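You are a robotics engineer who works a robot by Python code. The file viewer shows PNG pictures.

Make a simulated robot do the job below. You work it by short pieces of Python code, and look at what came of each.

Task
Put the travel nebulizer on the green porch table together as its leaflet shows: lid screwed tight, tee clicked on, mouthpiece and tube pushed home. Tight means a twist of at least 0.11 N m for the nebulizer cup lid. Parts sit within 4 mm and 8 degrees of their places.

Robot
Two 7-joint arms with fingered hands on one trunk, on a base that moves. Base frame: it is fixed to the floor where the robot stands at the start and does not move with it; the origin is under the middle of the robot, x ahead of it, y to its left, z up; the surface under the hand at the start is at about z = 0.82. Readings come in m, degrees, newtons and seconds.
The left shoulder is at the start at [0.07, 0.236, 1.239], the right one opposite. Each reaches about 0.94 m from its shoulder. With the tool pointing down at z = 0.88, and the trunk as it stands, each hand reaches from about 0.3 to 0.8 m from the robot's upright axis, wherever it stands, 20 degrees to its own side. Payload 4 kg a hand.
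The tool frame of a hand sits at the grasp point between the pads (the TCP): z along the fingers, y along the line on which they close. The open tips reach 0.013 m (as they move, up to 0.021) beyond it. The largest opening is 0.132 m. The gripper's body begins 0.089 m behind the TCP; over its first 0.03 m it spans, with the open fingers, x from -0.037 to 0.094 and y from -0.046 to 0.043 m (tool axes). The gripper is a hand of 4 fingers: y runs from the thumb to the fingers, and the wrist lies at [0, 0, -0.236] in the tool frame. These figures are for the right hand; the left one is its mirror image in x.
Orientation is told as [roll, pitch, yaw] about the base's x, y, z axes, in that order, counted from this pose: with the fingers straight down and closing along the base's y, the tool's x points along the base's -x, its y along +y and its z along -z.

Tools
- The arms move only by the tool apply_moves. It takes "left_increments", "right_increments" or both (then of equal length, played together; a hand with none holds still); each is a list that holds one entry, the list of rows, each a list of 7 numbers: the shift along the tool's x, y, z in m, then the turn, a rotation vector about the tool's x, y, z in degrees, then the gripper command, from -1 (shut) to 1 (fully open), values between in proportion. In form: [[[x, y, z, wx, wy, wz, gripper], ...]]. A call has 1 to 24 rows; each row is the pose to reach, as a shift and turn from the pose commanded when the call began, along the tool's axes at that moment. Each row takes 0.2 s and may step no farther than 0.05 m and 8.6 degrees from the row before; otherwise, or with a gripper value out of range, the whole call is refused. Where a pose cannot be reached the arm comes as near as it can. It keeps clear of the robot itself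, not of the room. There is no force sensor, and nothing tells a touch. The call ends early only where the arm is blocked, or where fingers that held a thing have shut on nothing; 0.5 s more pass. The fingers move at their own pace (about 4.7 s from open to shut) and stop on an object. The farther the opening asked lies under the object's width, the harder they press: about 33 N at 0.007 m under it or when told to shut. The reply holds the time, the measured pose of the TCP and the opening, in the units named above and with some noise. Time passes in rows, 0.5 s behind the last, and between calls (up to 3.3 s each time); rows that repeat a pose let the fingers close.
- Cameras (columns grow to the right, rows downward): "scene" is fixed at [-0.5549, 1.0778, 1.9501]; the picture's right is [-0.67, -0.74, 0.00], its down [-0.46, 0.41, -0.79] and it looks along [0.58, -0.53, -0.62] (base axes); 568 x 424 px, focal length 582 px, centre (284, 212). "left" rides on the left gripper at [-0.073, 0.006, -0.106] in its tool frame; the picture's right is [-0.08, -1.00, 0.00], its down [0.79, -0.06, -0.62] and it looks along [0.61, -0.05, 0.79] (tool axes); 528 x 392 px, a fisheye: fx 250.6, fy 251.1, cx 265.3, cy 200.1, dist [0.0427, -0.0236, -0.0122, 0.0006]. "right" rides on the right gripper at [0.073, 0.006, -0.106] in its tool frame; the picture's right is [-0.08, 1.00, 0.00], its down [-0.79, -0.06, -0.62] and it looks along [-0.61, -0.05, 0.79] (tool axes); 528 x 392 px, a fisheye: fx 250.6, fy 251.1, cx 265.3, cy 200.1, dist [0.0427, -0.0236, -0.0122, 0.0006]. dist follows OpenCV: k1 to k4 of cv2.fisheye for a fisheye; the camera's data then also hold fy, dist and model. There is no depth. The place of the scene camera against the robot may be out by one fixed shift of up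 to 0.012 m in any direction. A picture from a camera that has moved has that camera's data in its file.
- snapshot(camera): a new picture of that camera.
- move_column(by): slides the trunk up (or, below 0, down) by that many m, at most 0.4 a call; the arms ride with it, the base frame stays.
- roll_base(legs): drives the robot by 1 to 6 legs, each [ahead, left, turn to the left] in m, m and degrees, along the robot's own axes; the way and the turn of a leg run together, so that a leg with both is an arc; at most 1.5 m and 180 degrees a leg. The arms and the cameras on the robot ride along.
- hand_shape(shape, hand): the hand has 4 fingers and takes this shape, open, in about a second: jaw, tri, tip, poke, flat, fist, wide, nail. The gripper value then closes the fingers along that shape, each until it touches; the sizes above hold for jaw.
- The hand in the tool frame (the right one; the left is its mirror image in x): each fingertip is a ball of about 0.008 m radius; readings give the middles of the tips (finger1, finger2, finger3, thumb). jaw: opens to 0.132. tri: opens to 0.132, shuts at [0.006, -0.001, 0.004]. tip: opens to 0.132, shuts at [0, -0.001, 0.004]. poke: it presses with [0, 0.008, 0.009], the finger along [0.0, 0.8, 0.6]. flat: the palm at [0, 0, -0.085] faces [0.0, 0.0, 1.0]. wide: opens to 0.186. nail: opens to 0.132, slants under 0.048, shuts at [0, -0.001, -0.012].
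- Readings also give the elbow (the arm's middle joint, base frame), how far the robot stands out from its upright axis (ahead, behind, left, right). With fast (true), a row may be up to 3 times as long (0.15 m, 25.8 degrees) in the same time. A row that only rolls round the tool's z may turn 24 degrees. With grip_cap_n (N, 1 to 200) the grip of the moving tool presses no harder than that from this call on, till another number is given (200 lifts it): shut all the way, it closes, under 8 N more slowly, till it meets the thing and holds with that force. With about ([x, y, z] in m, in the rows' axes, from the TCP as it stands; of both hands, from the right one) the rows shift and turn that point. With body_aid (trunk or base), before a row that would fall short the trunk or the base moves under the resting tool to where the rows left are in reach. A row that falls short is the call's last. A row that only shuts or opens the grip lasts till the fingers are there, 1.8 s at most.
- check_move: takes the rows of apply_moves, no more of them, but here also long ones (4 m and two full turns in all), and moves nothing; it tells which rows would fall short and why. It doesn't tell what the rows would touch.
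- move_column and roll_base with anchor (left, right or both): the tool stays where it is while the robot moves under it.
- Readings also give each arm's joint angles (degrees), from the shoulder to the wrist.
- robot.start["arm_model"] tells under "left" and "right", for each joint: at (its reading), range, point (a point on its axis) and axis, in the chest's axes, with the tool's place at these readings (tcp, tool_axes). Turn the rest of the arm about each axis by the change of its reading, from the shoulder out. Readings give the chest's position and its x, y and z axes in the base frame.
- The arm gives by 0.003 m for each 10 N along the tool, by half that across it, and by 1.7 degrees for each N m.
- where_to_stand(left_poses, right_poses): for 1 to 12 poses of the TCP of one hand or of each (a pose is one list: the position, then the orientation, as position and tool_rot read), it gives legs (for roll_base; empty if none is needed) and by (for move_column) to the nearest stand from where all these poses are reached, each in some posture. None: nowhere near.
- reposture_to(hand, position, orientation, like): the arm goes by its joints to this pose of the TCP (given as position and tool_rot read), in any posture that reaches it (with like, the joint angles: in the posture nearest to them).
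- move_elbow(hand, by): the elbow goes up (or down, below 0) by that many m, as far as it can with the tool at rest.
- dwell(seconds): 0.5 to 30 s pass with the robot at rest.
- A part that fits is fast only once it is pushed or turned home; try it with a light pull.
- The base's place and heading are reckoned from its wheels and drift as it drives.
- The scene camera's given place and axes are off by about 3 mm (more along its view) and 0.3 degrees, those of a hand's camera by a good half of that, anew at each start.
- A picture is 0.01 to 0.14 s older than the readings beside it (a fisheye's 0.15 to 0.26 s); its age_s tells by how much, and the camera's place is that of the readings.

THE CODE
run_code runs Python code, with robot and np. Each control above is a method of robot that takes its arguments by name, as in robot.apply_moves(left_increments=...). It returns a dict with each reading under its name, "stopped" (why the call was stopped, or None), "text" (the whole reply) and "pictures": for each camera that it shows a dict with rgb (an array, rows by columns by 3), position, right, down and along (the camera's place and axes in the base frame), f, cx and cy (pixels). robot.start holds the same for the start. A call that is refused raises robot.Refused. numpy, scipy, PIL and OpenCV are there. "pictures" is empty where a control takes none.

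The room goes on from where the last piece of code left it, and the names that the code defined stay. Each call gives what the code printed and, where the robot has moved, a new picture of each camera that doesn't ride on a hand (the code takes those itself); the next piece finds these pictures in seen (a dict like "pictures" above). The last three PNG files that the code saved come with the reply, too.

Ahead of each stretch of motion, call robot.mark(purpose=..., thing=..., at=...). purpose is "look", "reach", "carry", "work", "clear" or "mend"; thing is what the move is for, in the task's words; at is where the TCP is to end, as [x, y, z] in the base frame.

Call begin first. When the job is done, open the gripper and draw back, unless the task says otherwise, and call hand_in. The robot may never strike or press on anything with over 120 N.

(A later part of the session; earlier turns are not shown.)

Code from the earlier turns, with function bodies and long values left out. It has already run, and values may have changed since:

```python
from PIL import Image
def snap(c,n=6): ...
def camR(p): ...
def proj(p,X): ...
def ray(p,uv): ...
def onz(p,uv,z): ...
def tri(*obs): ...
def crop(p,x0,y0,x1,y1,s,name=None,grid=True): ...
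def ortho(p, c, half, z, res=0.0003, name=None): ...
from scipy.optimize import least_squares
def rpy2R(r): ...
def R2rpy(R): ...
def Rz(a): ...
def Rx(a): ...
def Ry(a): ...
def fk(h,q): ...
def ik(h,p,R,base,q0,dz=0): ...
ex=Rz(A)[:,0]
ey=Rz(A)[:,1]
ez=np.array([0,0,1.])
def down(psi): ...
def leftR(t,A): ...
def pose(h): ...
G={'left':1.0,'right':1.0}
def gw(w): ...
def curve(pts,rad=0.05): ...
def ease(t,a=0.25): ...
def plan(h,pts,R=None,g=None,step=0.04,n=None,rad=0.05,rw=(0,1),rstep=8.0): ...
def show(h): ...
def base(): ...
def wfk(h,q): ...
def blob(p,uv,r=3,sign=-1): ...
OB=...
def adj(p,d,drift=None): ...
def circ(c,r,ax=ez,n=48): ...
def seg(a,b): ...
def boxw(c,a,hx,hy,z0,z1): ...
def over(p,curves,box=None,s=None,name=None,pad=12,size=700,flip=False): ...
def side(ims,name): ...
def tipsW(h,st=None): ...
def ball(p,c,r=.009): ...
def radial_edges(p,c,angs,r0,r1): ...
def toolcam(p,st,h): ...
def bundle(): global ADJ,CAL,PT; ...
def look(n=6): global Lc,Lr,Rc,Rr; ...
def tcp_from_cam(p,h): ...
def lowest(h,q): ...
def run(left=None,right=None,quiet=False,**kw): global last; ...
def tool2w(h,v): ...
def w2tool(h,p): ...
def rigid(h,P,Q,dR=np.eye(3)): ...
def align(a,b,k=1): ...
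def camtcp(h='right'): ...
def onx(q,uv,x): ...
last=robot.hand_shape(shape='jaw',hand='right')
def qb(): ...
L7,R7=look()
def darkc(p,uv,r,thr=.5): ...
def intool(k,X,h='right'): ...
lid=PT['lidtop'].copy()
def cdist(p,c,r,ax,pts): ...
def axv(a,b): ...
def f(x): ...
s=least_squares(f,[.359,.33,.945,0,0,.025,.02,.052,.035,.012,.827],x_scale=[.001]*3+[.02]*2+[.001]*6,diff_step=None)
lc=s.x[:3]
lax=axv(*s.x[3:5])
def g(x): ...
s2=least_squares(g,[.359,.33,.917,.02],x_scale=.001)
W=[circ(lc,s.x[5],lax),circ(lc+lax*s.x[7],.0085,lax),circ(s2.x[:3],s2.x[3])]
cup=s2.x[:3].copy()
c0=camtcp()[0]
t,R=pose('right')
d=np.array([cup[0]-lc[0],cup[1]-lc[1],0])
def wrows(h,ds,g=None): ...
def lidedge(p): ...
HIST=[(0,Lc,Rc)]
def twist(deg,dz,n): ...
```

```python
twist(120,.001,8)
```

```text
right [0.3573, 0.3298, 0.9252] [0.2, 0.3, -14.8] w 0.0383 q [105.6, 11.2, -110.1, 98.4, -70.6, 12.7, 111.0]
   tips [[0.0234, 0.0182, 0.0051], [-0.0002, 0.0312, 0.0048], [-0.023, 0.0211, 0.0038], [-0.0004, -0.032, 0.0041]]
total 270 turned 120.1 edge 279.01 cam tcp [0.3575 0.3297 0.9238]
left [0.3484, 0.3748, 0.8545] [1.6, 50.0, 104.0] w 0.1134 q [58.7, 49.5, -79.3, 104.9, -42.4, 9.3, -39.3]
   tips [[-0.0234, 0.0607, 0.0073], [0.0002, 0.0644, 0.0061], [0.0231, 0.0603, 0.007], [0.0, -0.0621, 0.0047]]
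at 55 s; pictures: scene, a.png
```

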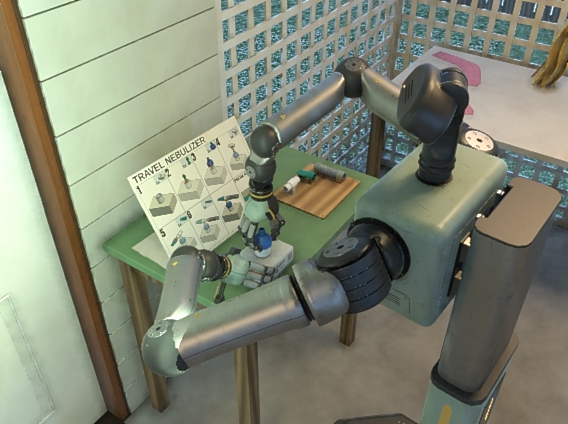

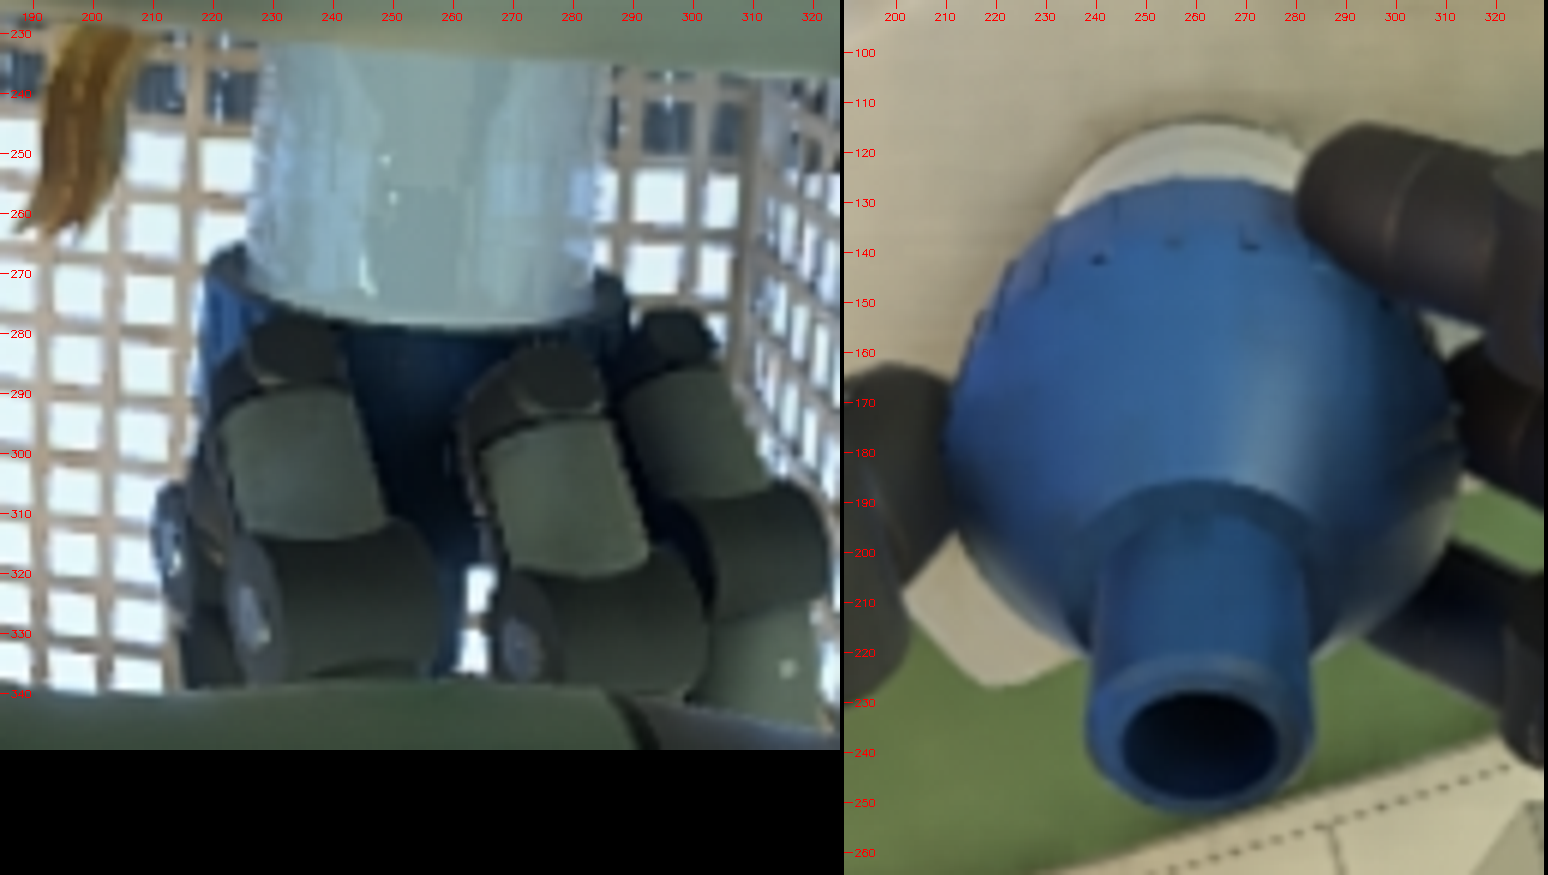

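```python
def twist(deg,dz,n,**kw):
    y0=last['right_tool_rot'][2]
    rows=[[0,0,dz*(i+1)/n,0,0,deg*(i+1)/n,G['right']] for i in range(n)]
    run(right=rows,about=[-0.0009,-0.0004,0.0],**kw); look()
    HIST.append((HIST[-1][0]+deg,Lc,Rc))
    print('total',HIST[-1][0],'turned',round((y0-last['right_tool_rot'][2])%360,1),'edge',round(lidedge(Lc),2),'cam tcp',camtcp()[0]); show('left')
    side([crop(Lc,185,225,325,350,6),crop(Rc,190,90,330,265,5)],'a.png')
twist(55,-.0007,5,grip_cap_n=11)
```

```text
right [0.3595, 0.3314, 0.9232] [0.2, 0.5, -70.0] w 0.0391 q [102.5, 12.2, -106.3, 97.8, -74.3, 10.0, 164.7]
   tips [[0.0234, 0.0182, 0.0051], [-0.0002, 0.0312, 0.0048], [-0.023, 0.0211, 0.0038], [-0.0003, -0.033, 0.0046]]
total 325 turned 55.2 edge 278.39 cam tcp [0.3585 0.3302 0.9235]
left [0.3484, 0.3749, 0.8545] [1.6, 50.0, 104.0] w 0.1134 q [58.6, 49.4, -79.4, 104.9, -42.3, 9.2, -39.4]
   tips [[-0.0234, 0.0607, 0.0073], [0.0002, 0.0644, 0.0061], [0.0231, 0.0603, 0.007], [0.0, -0.0621, 0.0047]]
at 56 s; pictures: scene, a.png
```

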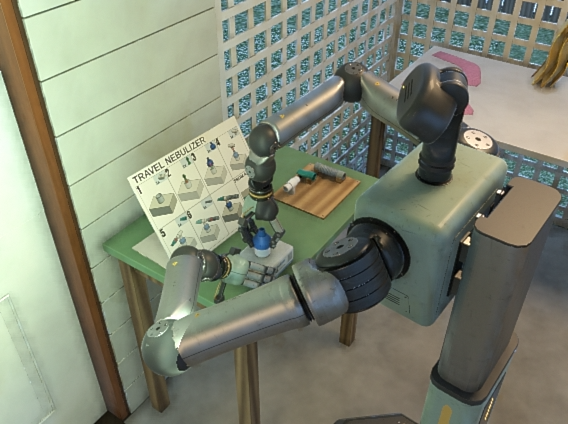

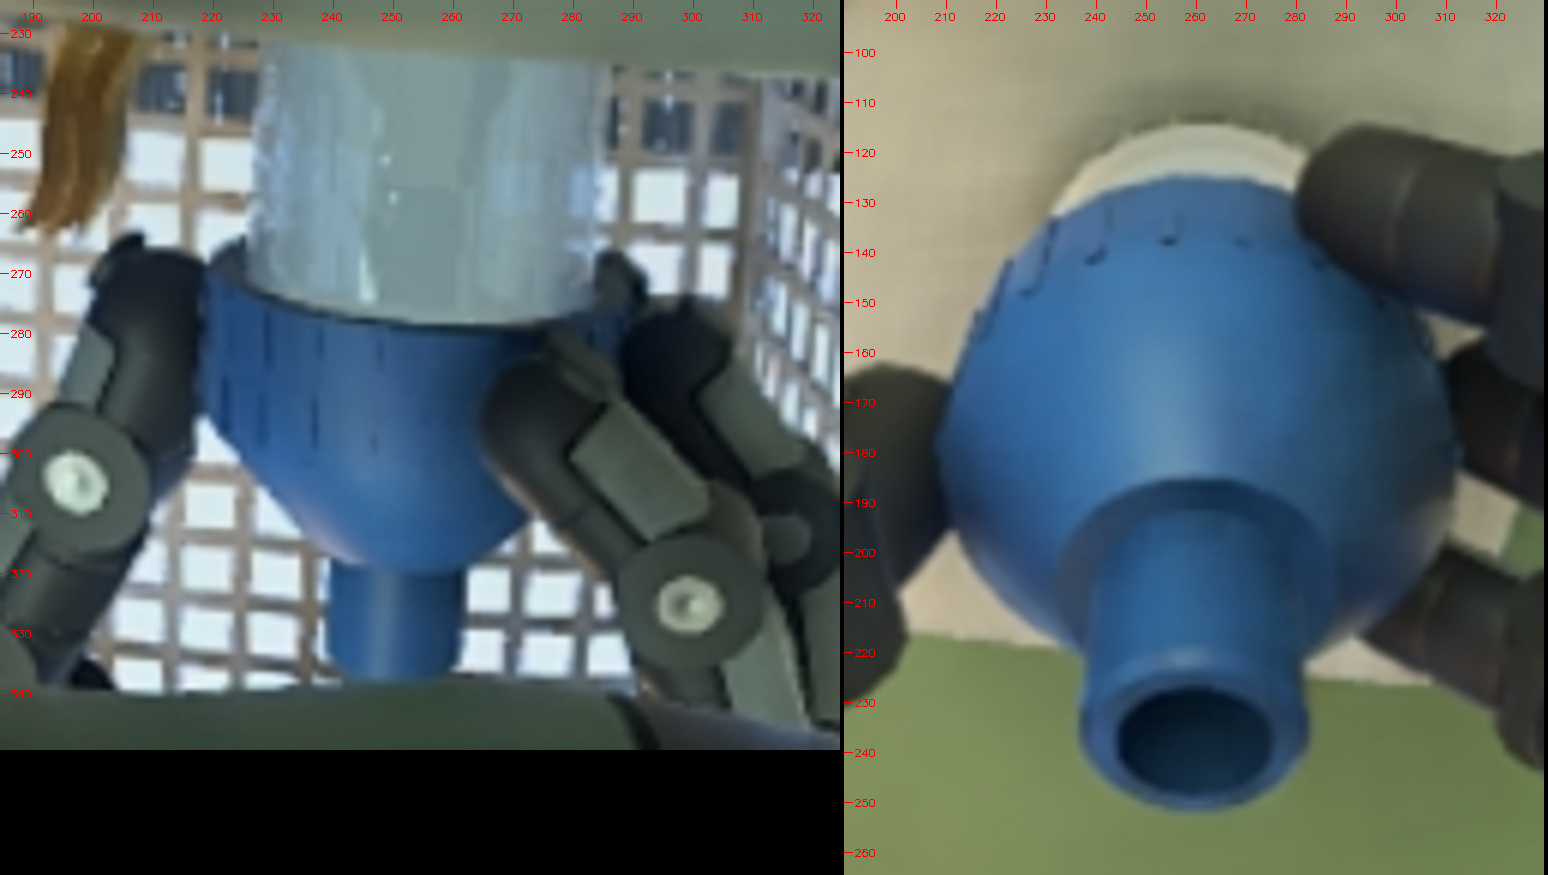

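```python
g=gw(.064)
rows=[[0,0,-.001,0,0,0,g]]+[[0,0,-.002,0,0,0,g]]*3+[[0,0,-.002,0,0,-320*(i+1)/15,g] for i in range(15)]
c=robot.check_move(right_increments=[rows],about=[-0.0009,-0.0004,0.0])['text']; print(c); assert 'every row' in c
run(right=[[0,0,0,0,0,0,g]])
assert last['right_gripper_width']>0.058
run(right=rows[4:],about=[-0.0009,-0.0004,0.0])
look(); print('edge',lidedge(Lc))
print(darkc(Rc,(260,233),20)); print(intool(Rc,onz(Rc,darkc(Rc,(260,233),20)[0],0.9106+.0515)))
side([crop(Lc,185,225,325,350,6),crop(Rc,170,90,350,265,5)],'a.png')
```

```text
every row is in reach
right fingertips at the last pose, as now bent (base frame): [[0.385, 0.345, 0.92], [0.389, 0.319, 0.92], [0.372, 0.3, 0.921], [0.329, 0.341, 0.921]]
right [0.3608, 0.3283, 0.924] [0.1, 0.4, -70.1] w 0.0649 q [102.4, 12.3, -106.4, 97.8, -74.4, 10.0, 164.7]
   tips [[0.0231, 0.0402, 0.0046], [-0.0006, 0.0408, 0.005], [-0.0224, 0.0384, 0.0049], [0.0001, -0.042, 0.0039]]
Traceback (most recent call last):
  File "code38", line 7, in <module>
    run(right=rows[4:],about=[-0.0009,-0.0004,0.0])
    ~~~^^^^^^^^^^^^^^^^^^^^^^^^^^^^^^^^^^^^^^^^^^^^
  File "code19", line 7, in run
    last=robot.apply_moves(**a,**kw)
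Refused: row 1 steps farther than a row can; nothing moved
at 58 s; pictures: scene
```

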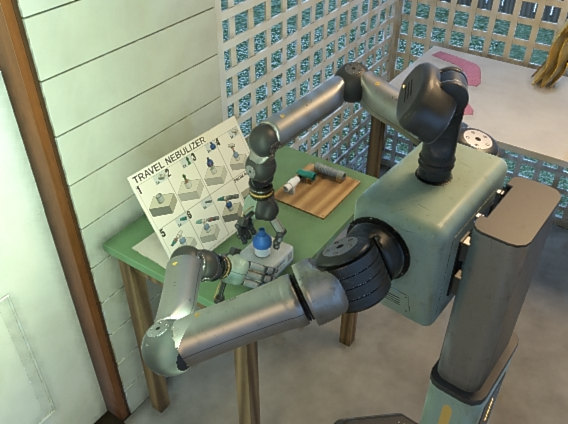

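```python
look(); v=intool(Rc,onz(Rc,darkc(Rc,(259,236),22)[0],0.9106+.0515)); print(v,camtcp()[0])
rows=[[0,0,-.0012*(i+1)/15,0,0,-320*(i+1)/15,g] for i in range(15)]
run(right=rows)
look(); print('edge',lidedge(Lc),camtcp()[0])
print(darkc(Rc,(260,235),22)); print(intool(Rc,onz(Rc,darkc(Rc,(260,235),22)[0],0.9106+.0515)))
side([crop(Lc,185,225,325,350,6),crop(Rc,170,90,350,265,5)],'a.png')
```

```text
[ 0.0007 -0.001  -0.0386] [0.3595 0.3276 0.9235]
right [0.3599, 0.3292, 0.924] [-0.2, 0.5, -109.9] w 0.0641 q [121.0, 3.3, -130.9, 102.0, -46.0, 22.7, -144.3]
   tips [[0.0231, 0.0402, 0.0046], [0.0007, 0.0398, 0.0044], [-0.0233, 0.0401, 0.005], [0.0001, -0.042, 0.0039]]
edge 278.35724043715845 [0.3597 0.3283 0.9242]
((np.float64(256.55057683158896), np.float64(236.60576236917223)), (np.float64(30.75), np.float64(21.5)))
[-0.001  -0.002  -0.0379]
at 62 s; pictures: scene, a.png
```

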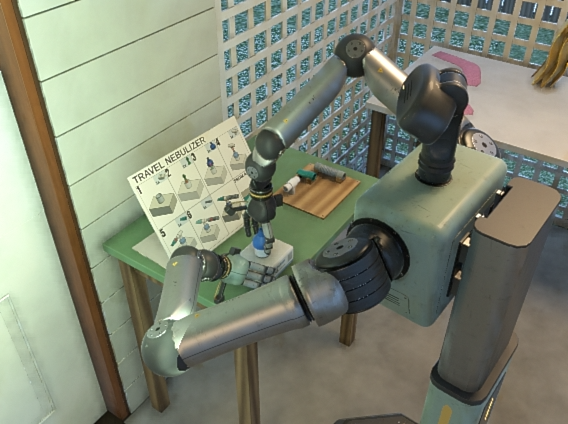

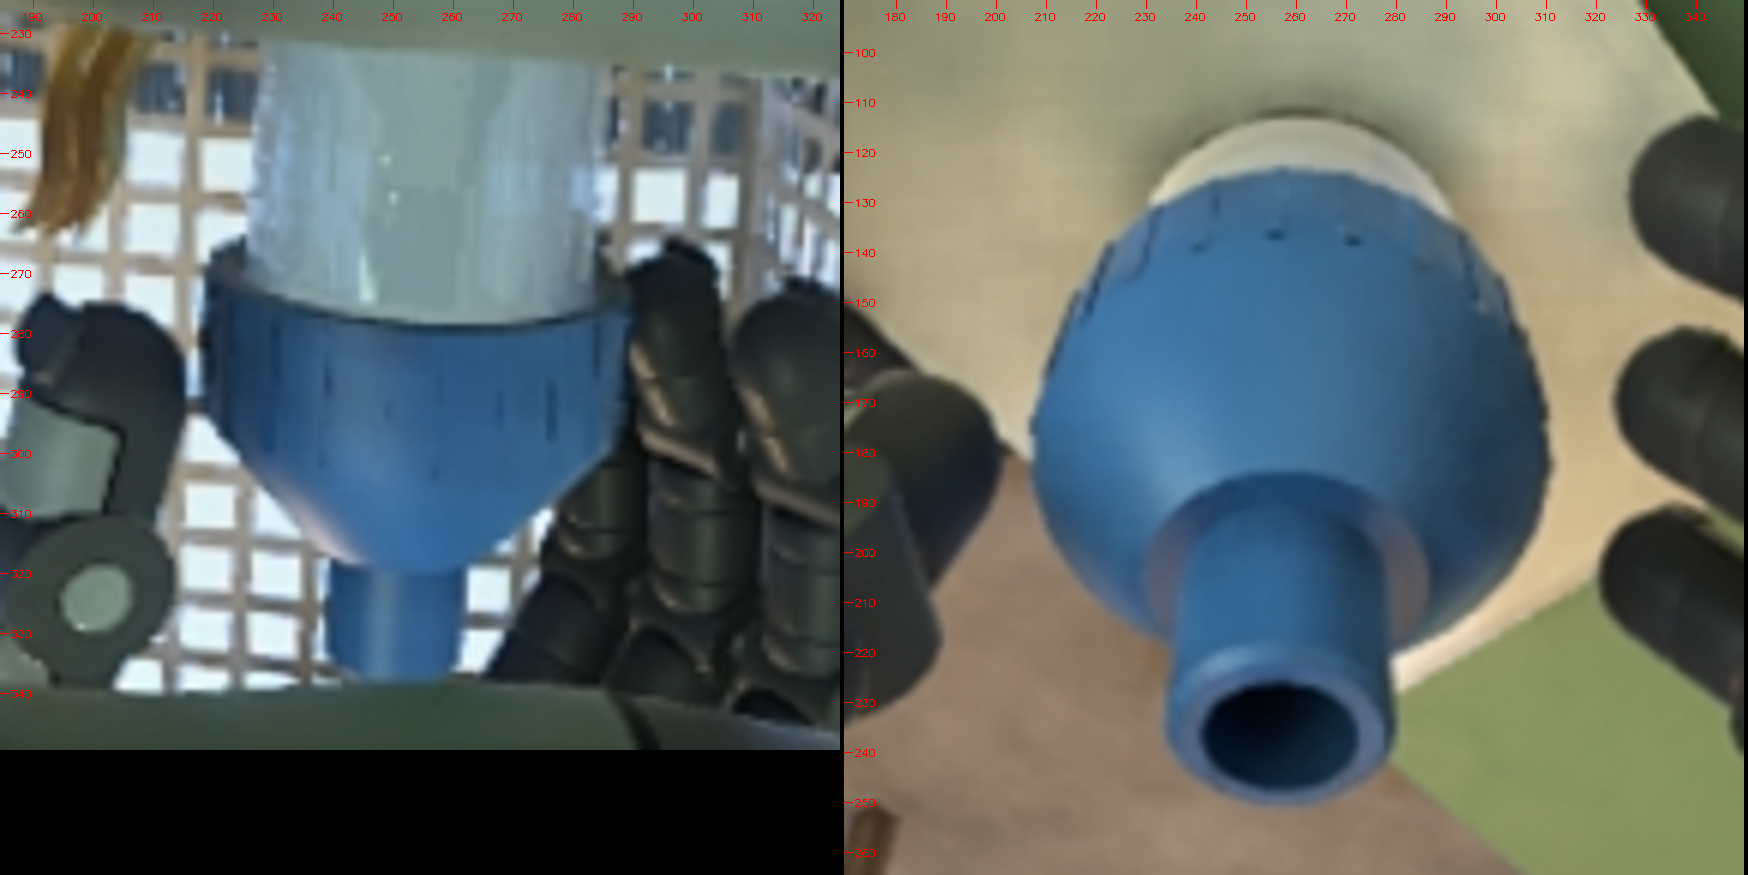

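```python
run(right=[[-.0003,-.001,0,0,0,0,-1]]*2); look(); HIST.append((HIST[-1][0],Lc,Rc)); e0=lidedge(Lc); print(e0)
for k in range(3):
    twist(100,.00085,7); e=lidedge(Lc); print('sank px',e0-e)
    if e0-e<0.95: break
    e0=e
Image.fromarray(np.vstack([crop(h[2],205,115,315,160,8) for h in HIST[-(k+2):]])).save('b.png')
```

```text
right [0.3584, 0.3284, 0.9238] [-0.3, 0.2, -110.0] w 0.0464 q [121.0, 3.2, -130.8, 102.1, -46.2, 22.8, -143.9]
   tips [[0.0225, 0.0308, 0.0057], [-0.0001, 0.0322, 0.0054], [-0.0224, 0.03, 0.0048], [0.0007, -0.033, 0.0034]]
278.39877170690386
right [0.3583, 0.3293, 0.9219] [-0.2, -0.3, 149.9] w 0.0394 q [110.3, 9.6, -116.7, 99.8, -63.5, 15.9, -51.1]
   tips [[0.0233, 0.0213, 0.005], [0.0002, 0.0311, 0.0047], [-0.0232, 0.0206, 0.0051], [-0.0004, -0.0313, 0.0034]]
total 425 turned 100.1 edge 277.4 cam tcp [0.3577 0.3284 0.9219]
left [0.3484, 0.3749, 0.8545] [1.6, 50.0, 104.1] w 0.1134 q [58.6, 49.5, -79.3, 105.1, -42.3, 9.2, -39.3]
   tips [[-0.0234, 0.0607, 0.0073], [0.0002, 0.0644, 0.0061], [0.0231, 0.0603, 0.007], [0.0, -0.0621, 0.0047]]
sank px 1.0034325475197647
right [0.3581, 0.3297, 0.922] [-0.1, -0.1, 49.7] w 0.0396 q [106.0, 11.0, -111.0, 98.7, -69.9, 12.6, 46.6]
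   tips [[0.0233, 0.0213, 0.005], [0.0001, 0.0326, 0.0048], [-0.0232, 0.0206, 0.0051], [-0.0004, -0.0322, 0.0027]]
total 525 turned 100.2 edge 276.21 cam tcp [0.3582 0.3286 0.921 ]
left [0.3484, 0.3749, 0.8545] [1.5, 50.0, 104.0] w 0.1134 q [58.6, 49.6, -79.3, 105.2, -42.3, 9.0, -39.3]
   tips [[-0.0234, 0.0607, 0.0073], [0.0002, 0.0644, 0.0061], [0.0231, 0.0603, 0.007], [0.0, -0.0621, 0.0047]]
sank px 1.190109365406272
right [0.3597, 0.3277, 0.9227] [0.1, 0.1, -50.3] w 0.0396 q [103.8, 11.7, -108.3, 98.3, -72.7, 10.9, 145.8]
   tips [[0.0227, 0.0216, 0.0054], [0.0001, 0.0326, 0.0048], [-0.0232, 0.0207, 0.0051], [0.0009, -0.0306, 0.0033]]
total 625 turned 100.0 edge 274.97 cam tcp [0.358  0.3273 0.9206]
left [0.3484, 0.375, 0.8544] [1.6, 50.0, 104.2] w 0.1134 q [58.6, 49.7, -79.3, 105.3, -42.3, 9.1, -39.2]
   tips [[-0.0234, 0.0607, 0.0073], [0.0002, 0.0644, 0.0061], [0.0231, 0.0603, 0.007], [0.0, -0.0621, 0.0047]]
sank px 1.2368442813934166
at 68 s; pictures: scene, a.png, b.png
```

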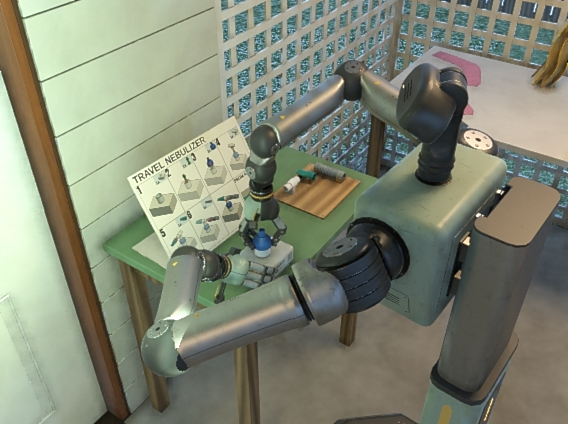

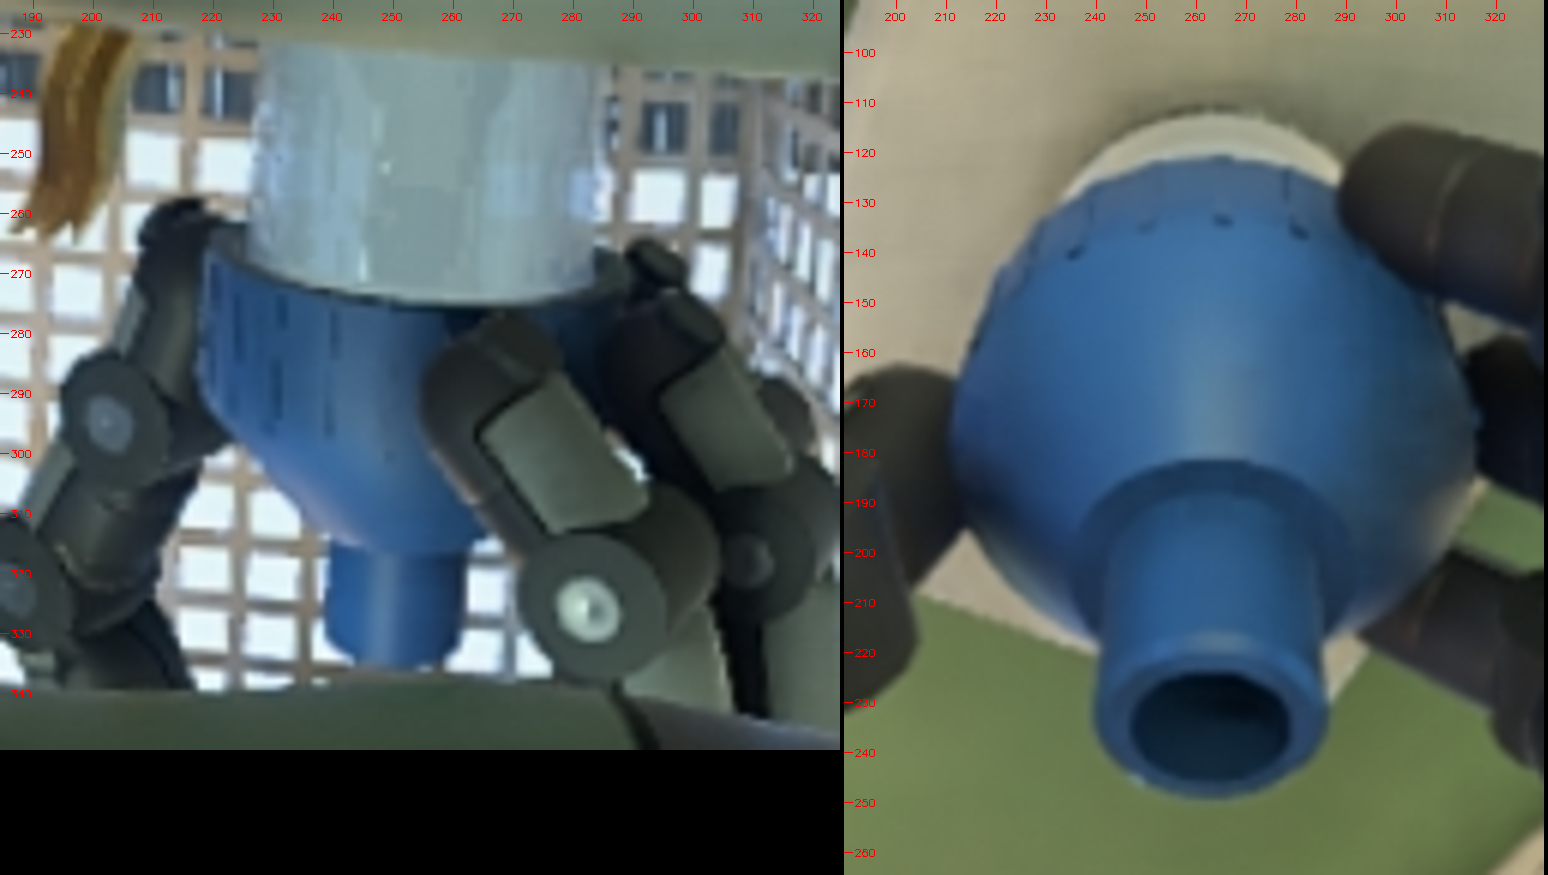

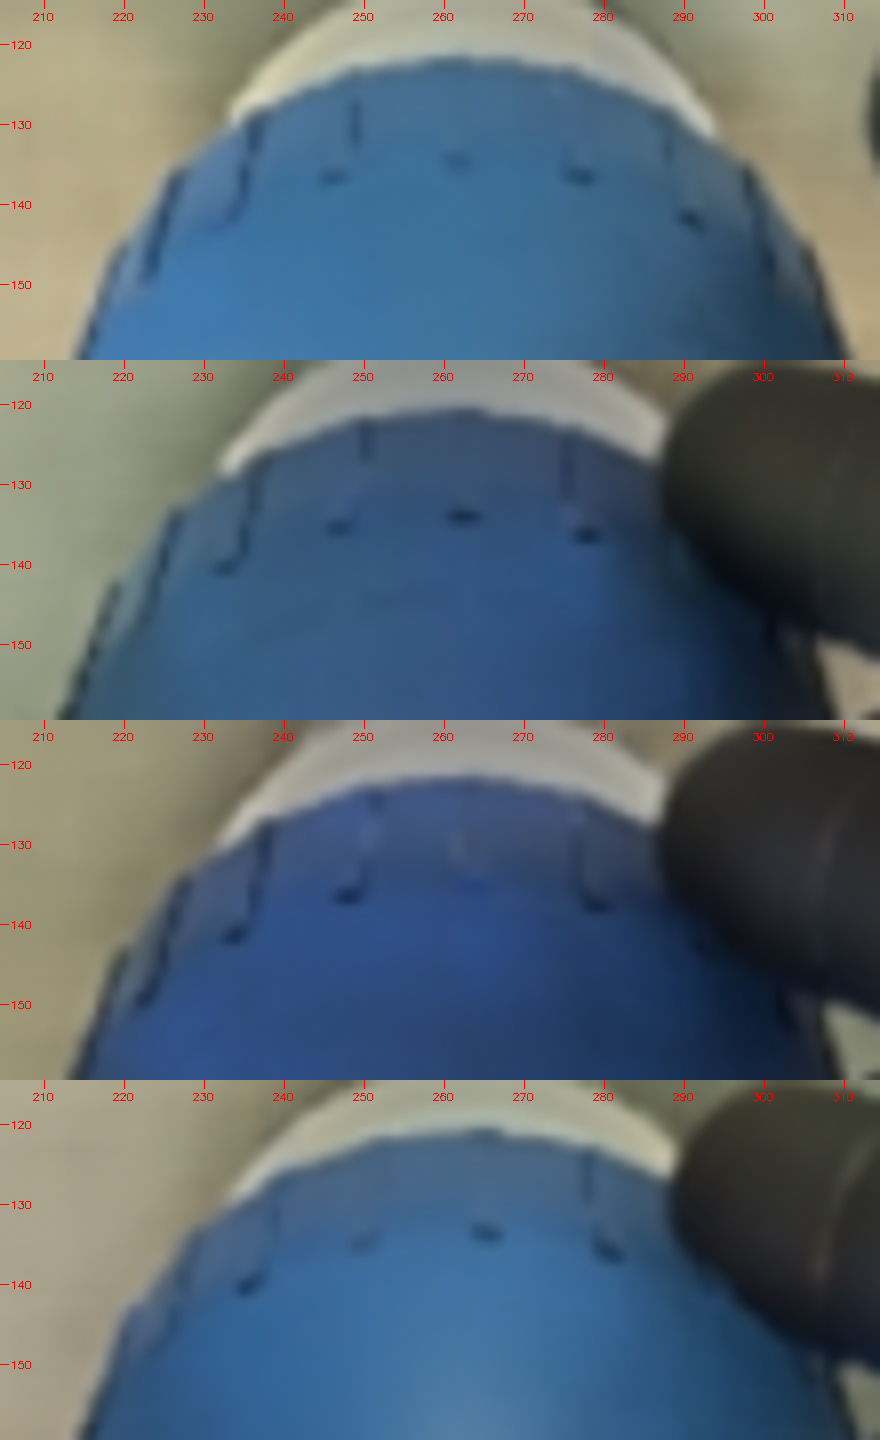

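```python
run(right=[[0,0,0,0,0,0,g]]); assert last['right_gripper_width']>0.058
run(right=[[0,0,0,0,0,-270*(i+1)/13,g] for i in range(13)])
look(); zl=.9133-(282.25-lidedge(Lc))*.0007
v=intool(Rc,onz(Rc,darkc(Rc,(260,235),22)[0],zl+.0515)); print(zl,v); assert np.abs(v[:2]).max()<.004
d=[float(v[0]+.0005),float(v[1]+.0005),0,0,0,0,-1]
run(right=[d]*2); look(); HIST.append((HIST[-1][0],Lc,Rc)); e0=lidedge(Lc); print(e0)
twist(90,.0007,8); print('sank',e0-lidedge(Lc))
Image.fromarray(np.vstack([crop(h[2],205,115,315,160,8) for h in HIST[-2:]])).save('b.png')
```

```text
right [0.3577, 0.3288, 0.9222] [-0.1, 0.1, -50.0] w 0.0646 q [103.9, 11.7, -108.3, 98.3, -72.6, 11.1, 145.6]
   tips [[0.0227, 0.04, 0.0065], [-0.0001, 0.0421, 0.0049], [-0.023, 0.0399, 0.0054], [0.0002, -0.0415, 0.0027]]
right [0.3576, 0.3294, 0.9226] [-0.3, 0.2, -139.9] w 0.0638 q [119.3, 4.2, -129.0, 101.9, -48.4, 21.4, -115.1]
   tips [[0.0227, 0.04, 0.0065], [-0.0005, 0.0408, 0.005], [-0.0227, 0.0405, 0.0045], [0.0002, -0.0415, 0.0027]]
0.908097868956743 [ 0.      0.0004 -0.0376]
right [0.358, 0.3296, 0.9232] [-0.4, 0.2, -140.2] w 0.0492 q [119.3, 4.3, -129.1, 101.8, -48.4, 21.5, -115.0]
   tips [[0.0227, 0.0322, 0.0061], [0.0004, 0.0327, 0.005], [-0.0233, 0.0321, 0.0053], [0.0006, -0.0338, 0.0038]]
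274.8020631850419
right [0.3583, 0.3294, 0.9217] [-0.2, -0.1, 129.5] w 0.0385 q [109.1, 10.0, -115.4, 99.8, -65.0, 14.5, -31.2]
   tips [[0.0229, 0.0198, 0.0057], [0.0005, 0.0299, 0.0056], [-0.0234, 0.0214, 0.0044], [0.0004, -0.0332, 0.0042]]
total 715 turned 90.3 edge 273.7 cam tcp [0.3582 0.3282 0.9206]
left [0.3483, 0.375, 0.8545] [1.6, 50.0, 104.2] w 0.1134 q [58.5, 49.6, -79.3, 105.1, -42.2, 9.1, -39.3]
   tips [[-0.0234, 0.0607, 0.0073], [0.0002, 0.0644, 0.0061], [0.0231, 0.0603, 0.007], [0.0, -0.0621, 0.0047]]
sank 1.0993484542897818
at 75 s; pictures: scene, a.png, b.png
```

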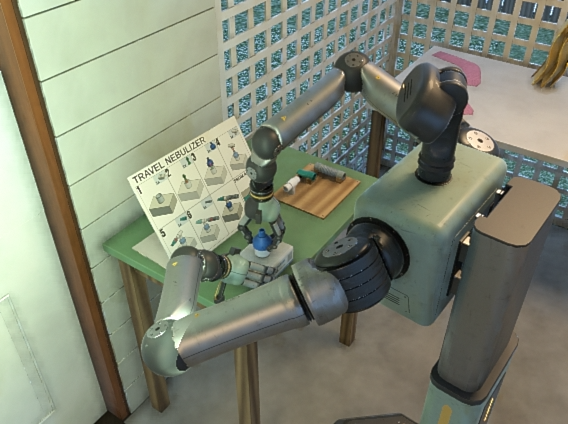

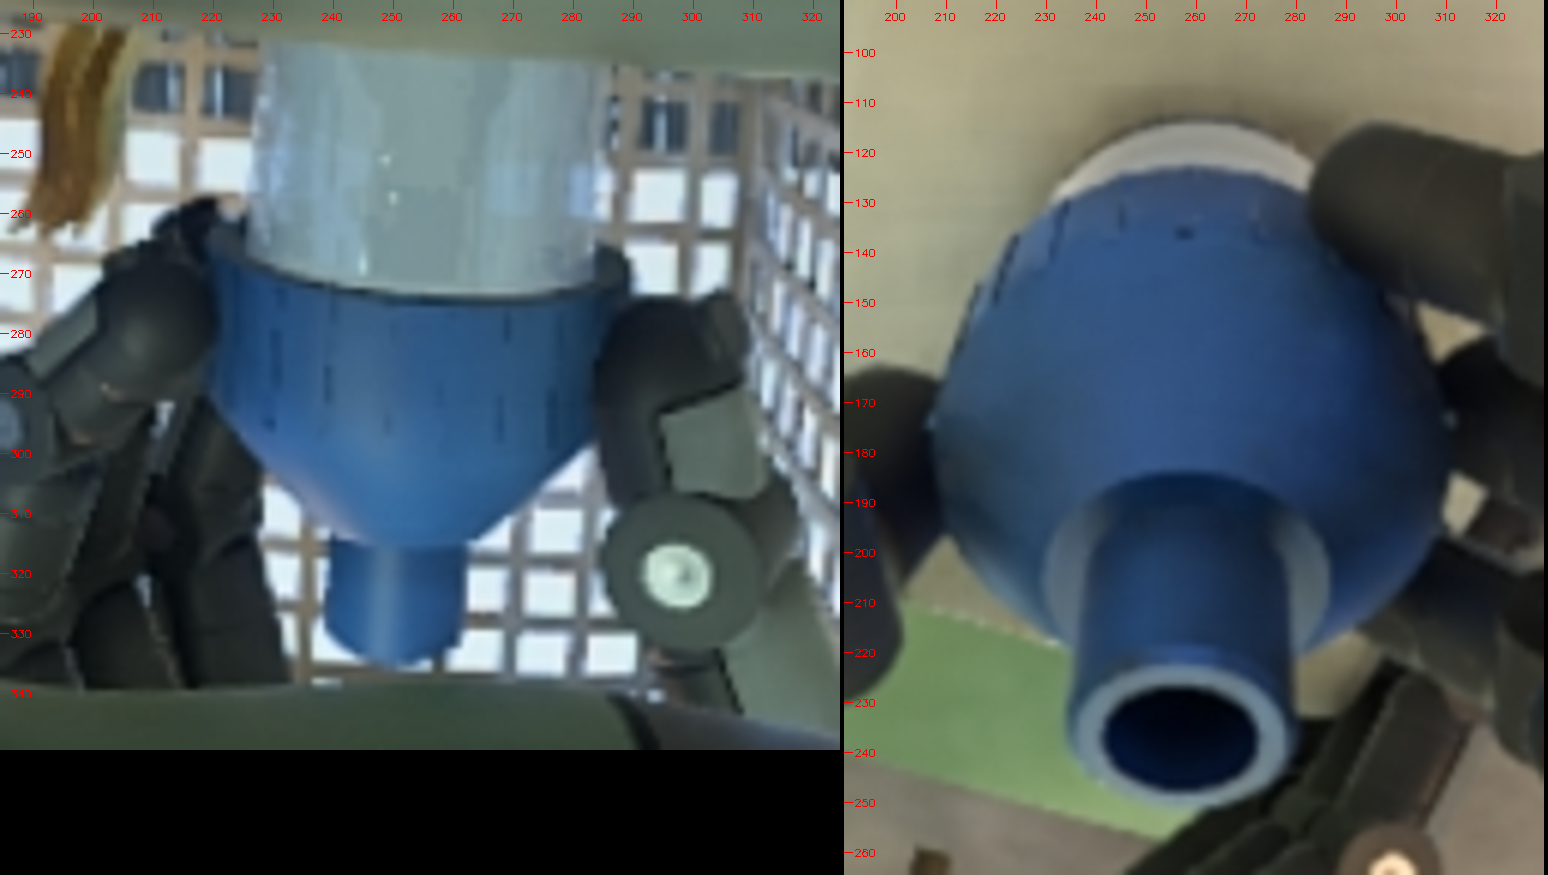

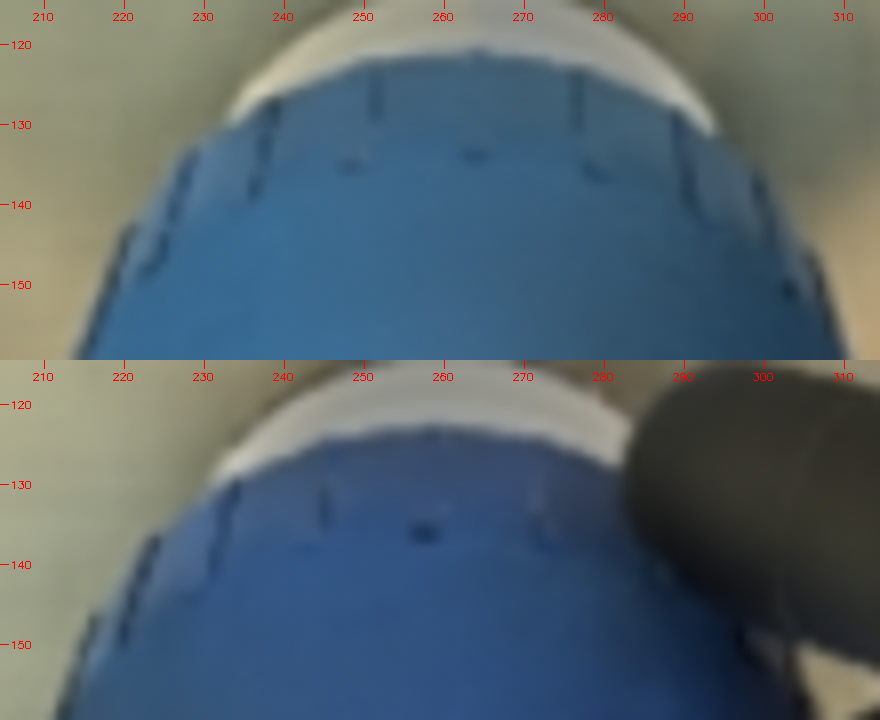

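```python
e0=lidedge(Lc); twist(27,.0001,4); print('sank',e0-lidedge(Lc))
def ribs(n):
    Image.fromarray(np.vstack([np.hstack([crop(h[2],205,115,315,155,7),crop(h[1],205,265,305,305,7)]) for h in HIST[-n:]])).save('b.png')
    for h in HIST[-n:]: print(h[0],np.round(darkc(h[2],(260,236),22)[0],1))
ribs(3)
```

```text
right [0.3578, 0.3296, 0.9216] [0.0, -0.2, 103.1] w 0.0385 q [107.1, 10.8, -112.7, 99.3, -67.9, 13.4, -5.9]
   tips [[0.0235, 0.0189, 0.0051], [0.0005, 0.0299, 0.0056], [-0.0234, 0.0214, 0.0044], [0.0001, -0.0331, 0.0025]]
total 742 turned 26.4 edge 273.53 cam tcp [0.3575 0.3282 0.9194]
left [0.3483, 0.375, 0.8545] [1.6, 50.0, 104.2] w 0.1134 q [58.5, 49.6, -79.3, 105.3, -42.2, 9.0, -39.2]
   tips [[-0.0234, 0.0607, 0.0073], [0.0002, 0.0644, 0.0061], [0.0231, 0.0603, 0.007], [0.0, -0.0621, 0.0047]]
sank 0.17603488885487195
625 [260.8 234.2]
715 [256.9 237.2]
742 [257.5 237.4]
at 77 s; pictures: scene, a.png, b.png
```

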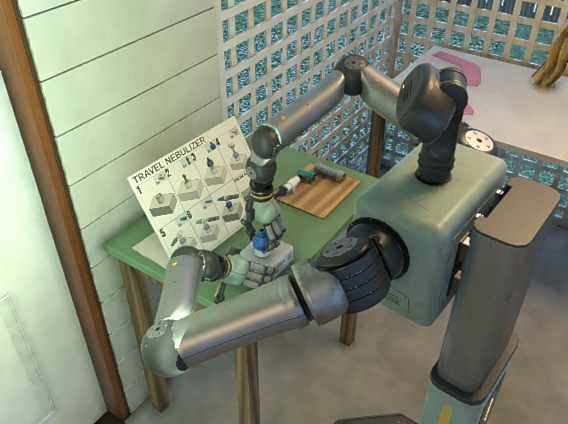

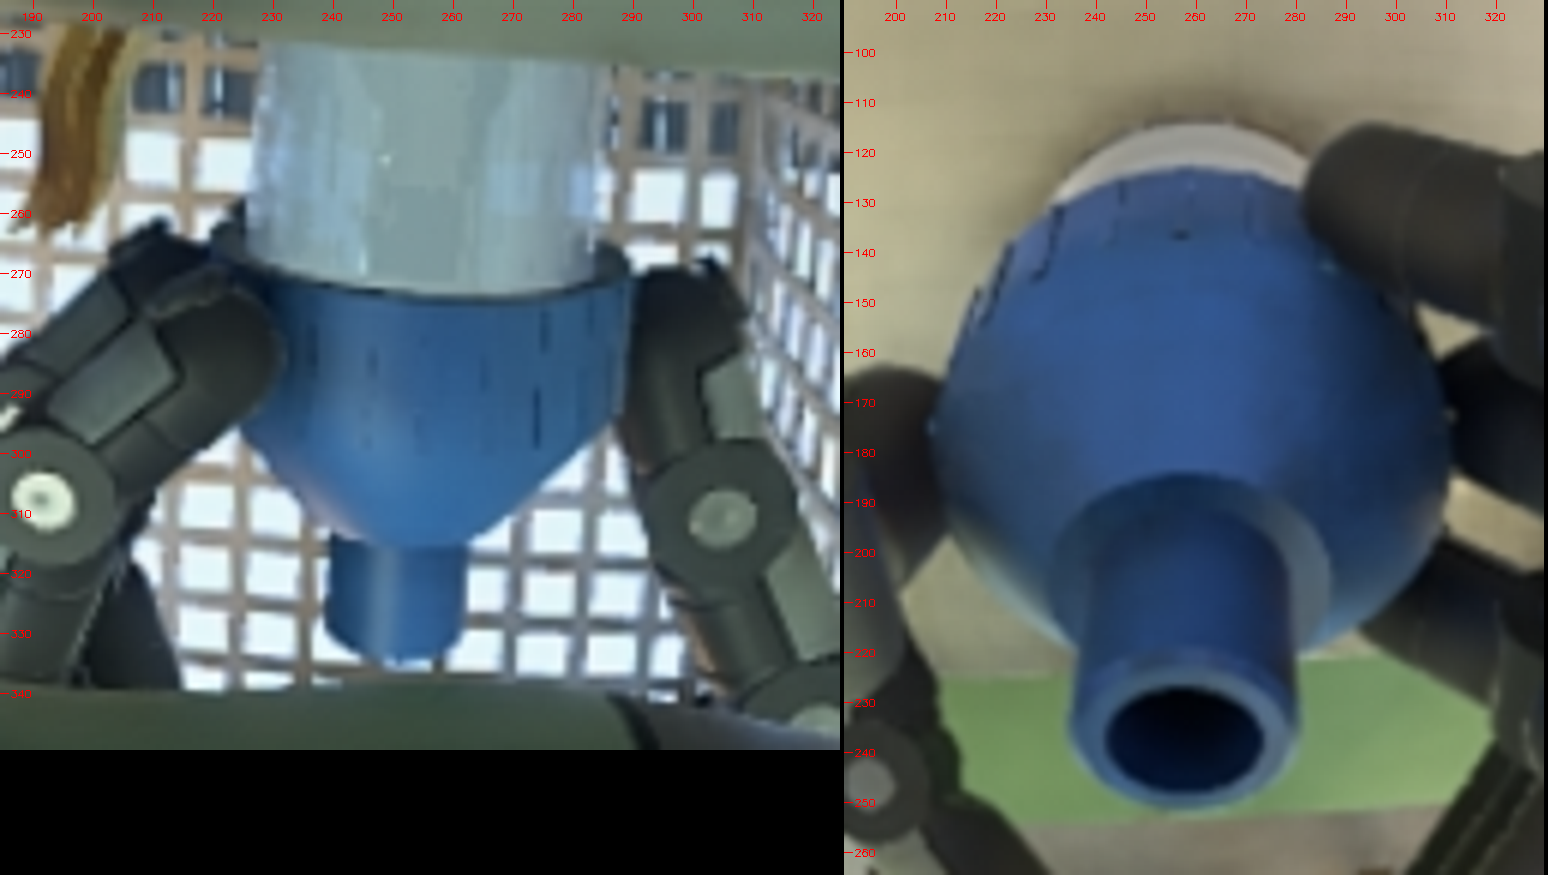

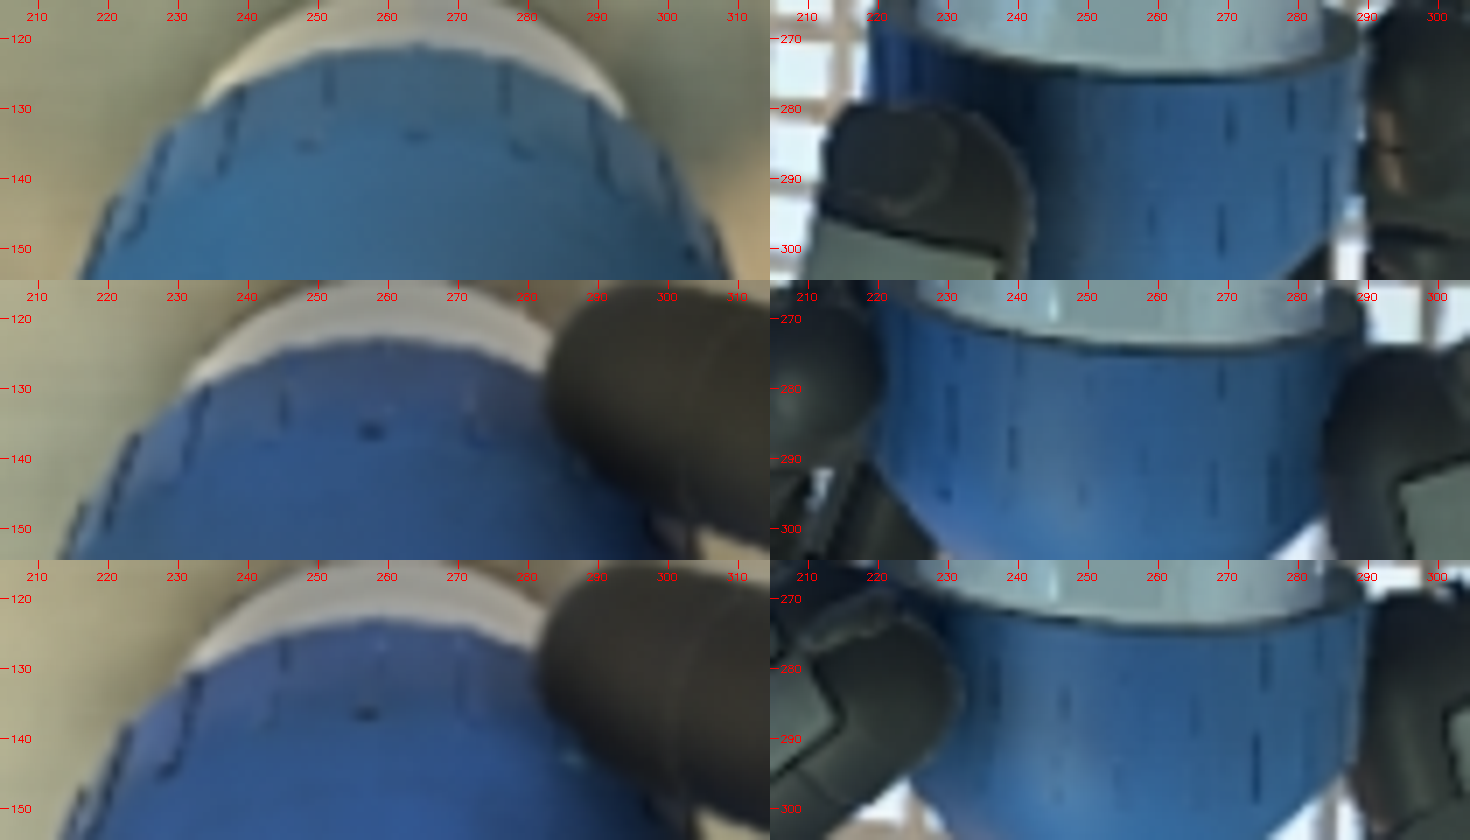

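```python
e0=lidedge(Lc); twist(12,0,3); print('sank',e0-lidedge(Lc)); ribs(3)
```

```text
right [0.3579, 0.3296, 0.9213] [0.1, -0.1, 91.1] w 0.0385 q [105.8, 11.1, -111.1, 98.8, -69.7, 12.5, 5.4]
   tips [[0.0225, 0.0178, 0.0054], [0.0005, 0.0299, 0.0056], [-0.0234, 0.0214, 0.0044], [0.0001, -0.0331, 0.0025]]
total 754 turned 12.0 edge 273.24 cam tcp [0.3583 0.3284 0.9188]
left [0.3483, 0.375, 0.8545] [1.6, 50.0, 104.2] w 0.1134 q [58.5, 49.6, -79.3, 105.2, -42.3, 9.0, -39.2]
   tips [[-0.0234, 0.0607, 0.0073], [0.0002, 0.0644, 0.0061], [0.0231, 0.0603, 0.007], [0.0, -0.0621, 0.0047]]
sank 0.2885846038020077
715 [256.9 237.2]
742 [257.5 237.4]
754 [258.  237.3]
at 78 s; pictures: scene, a.png, b.png
```

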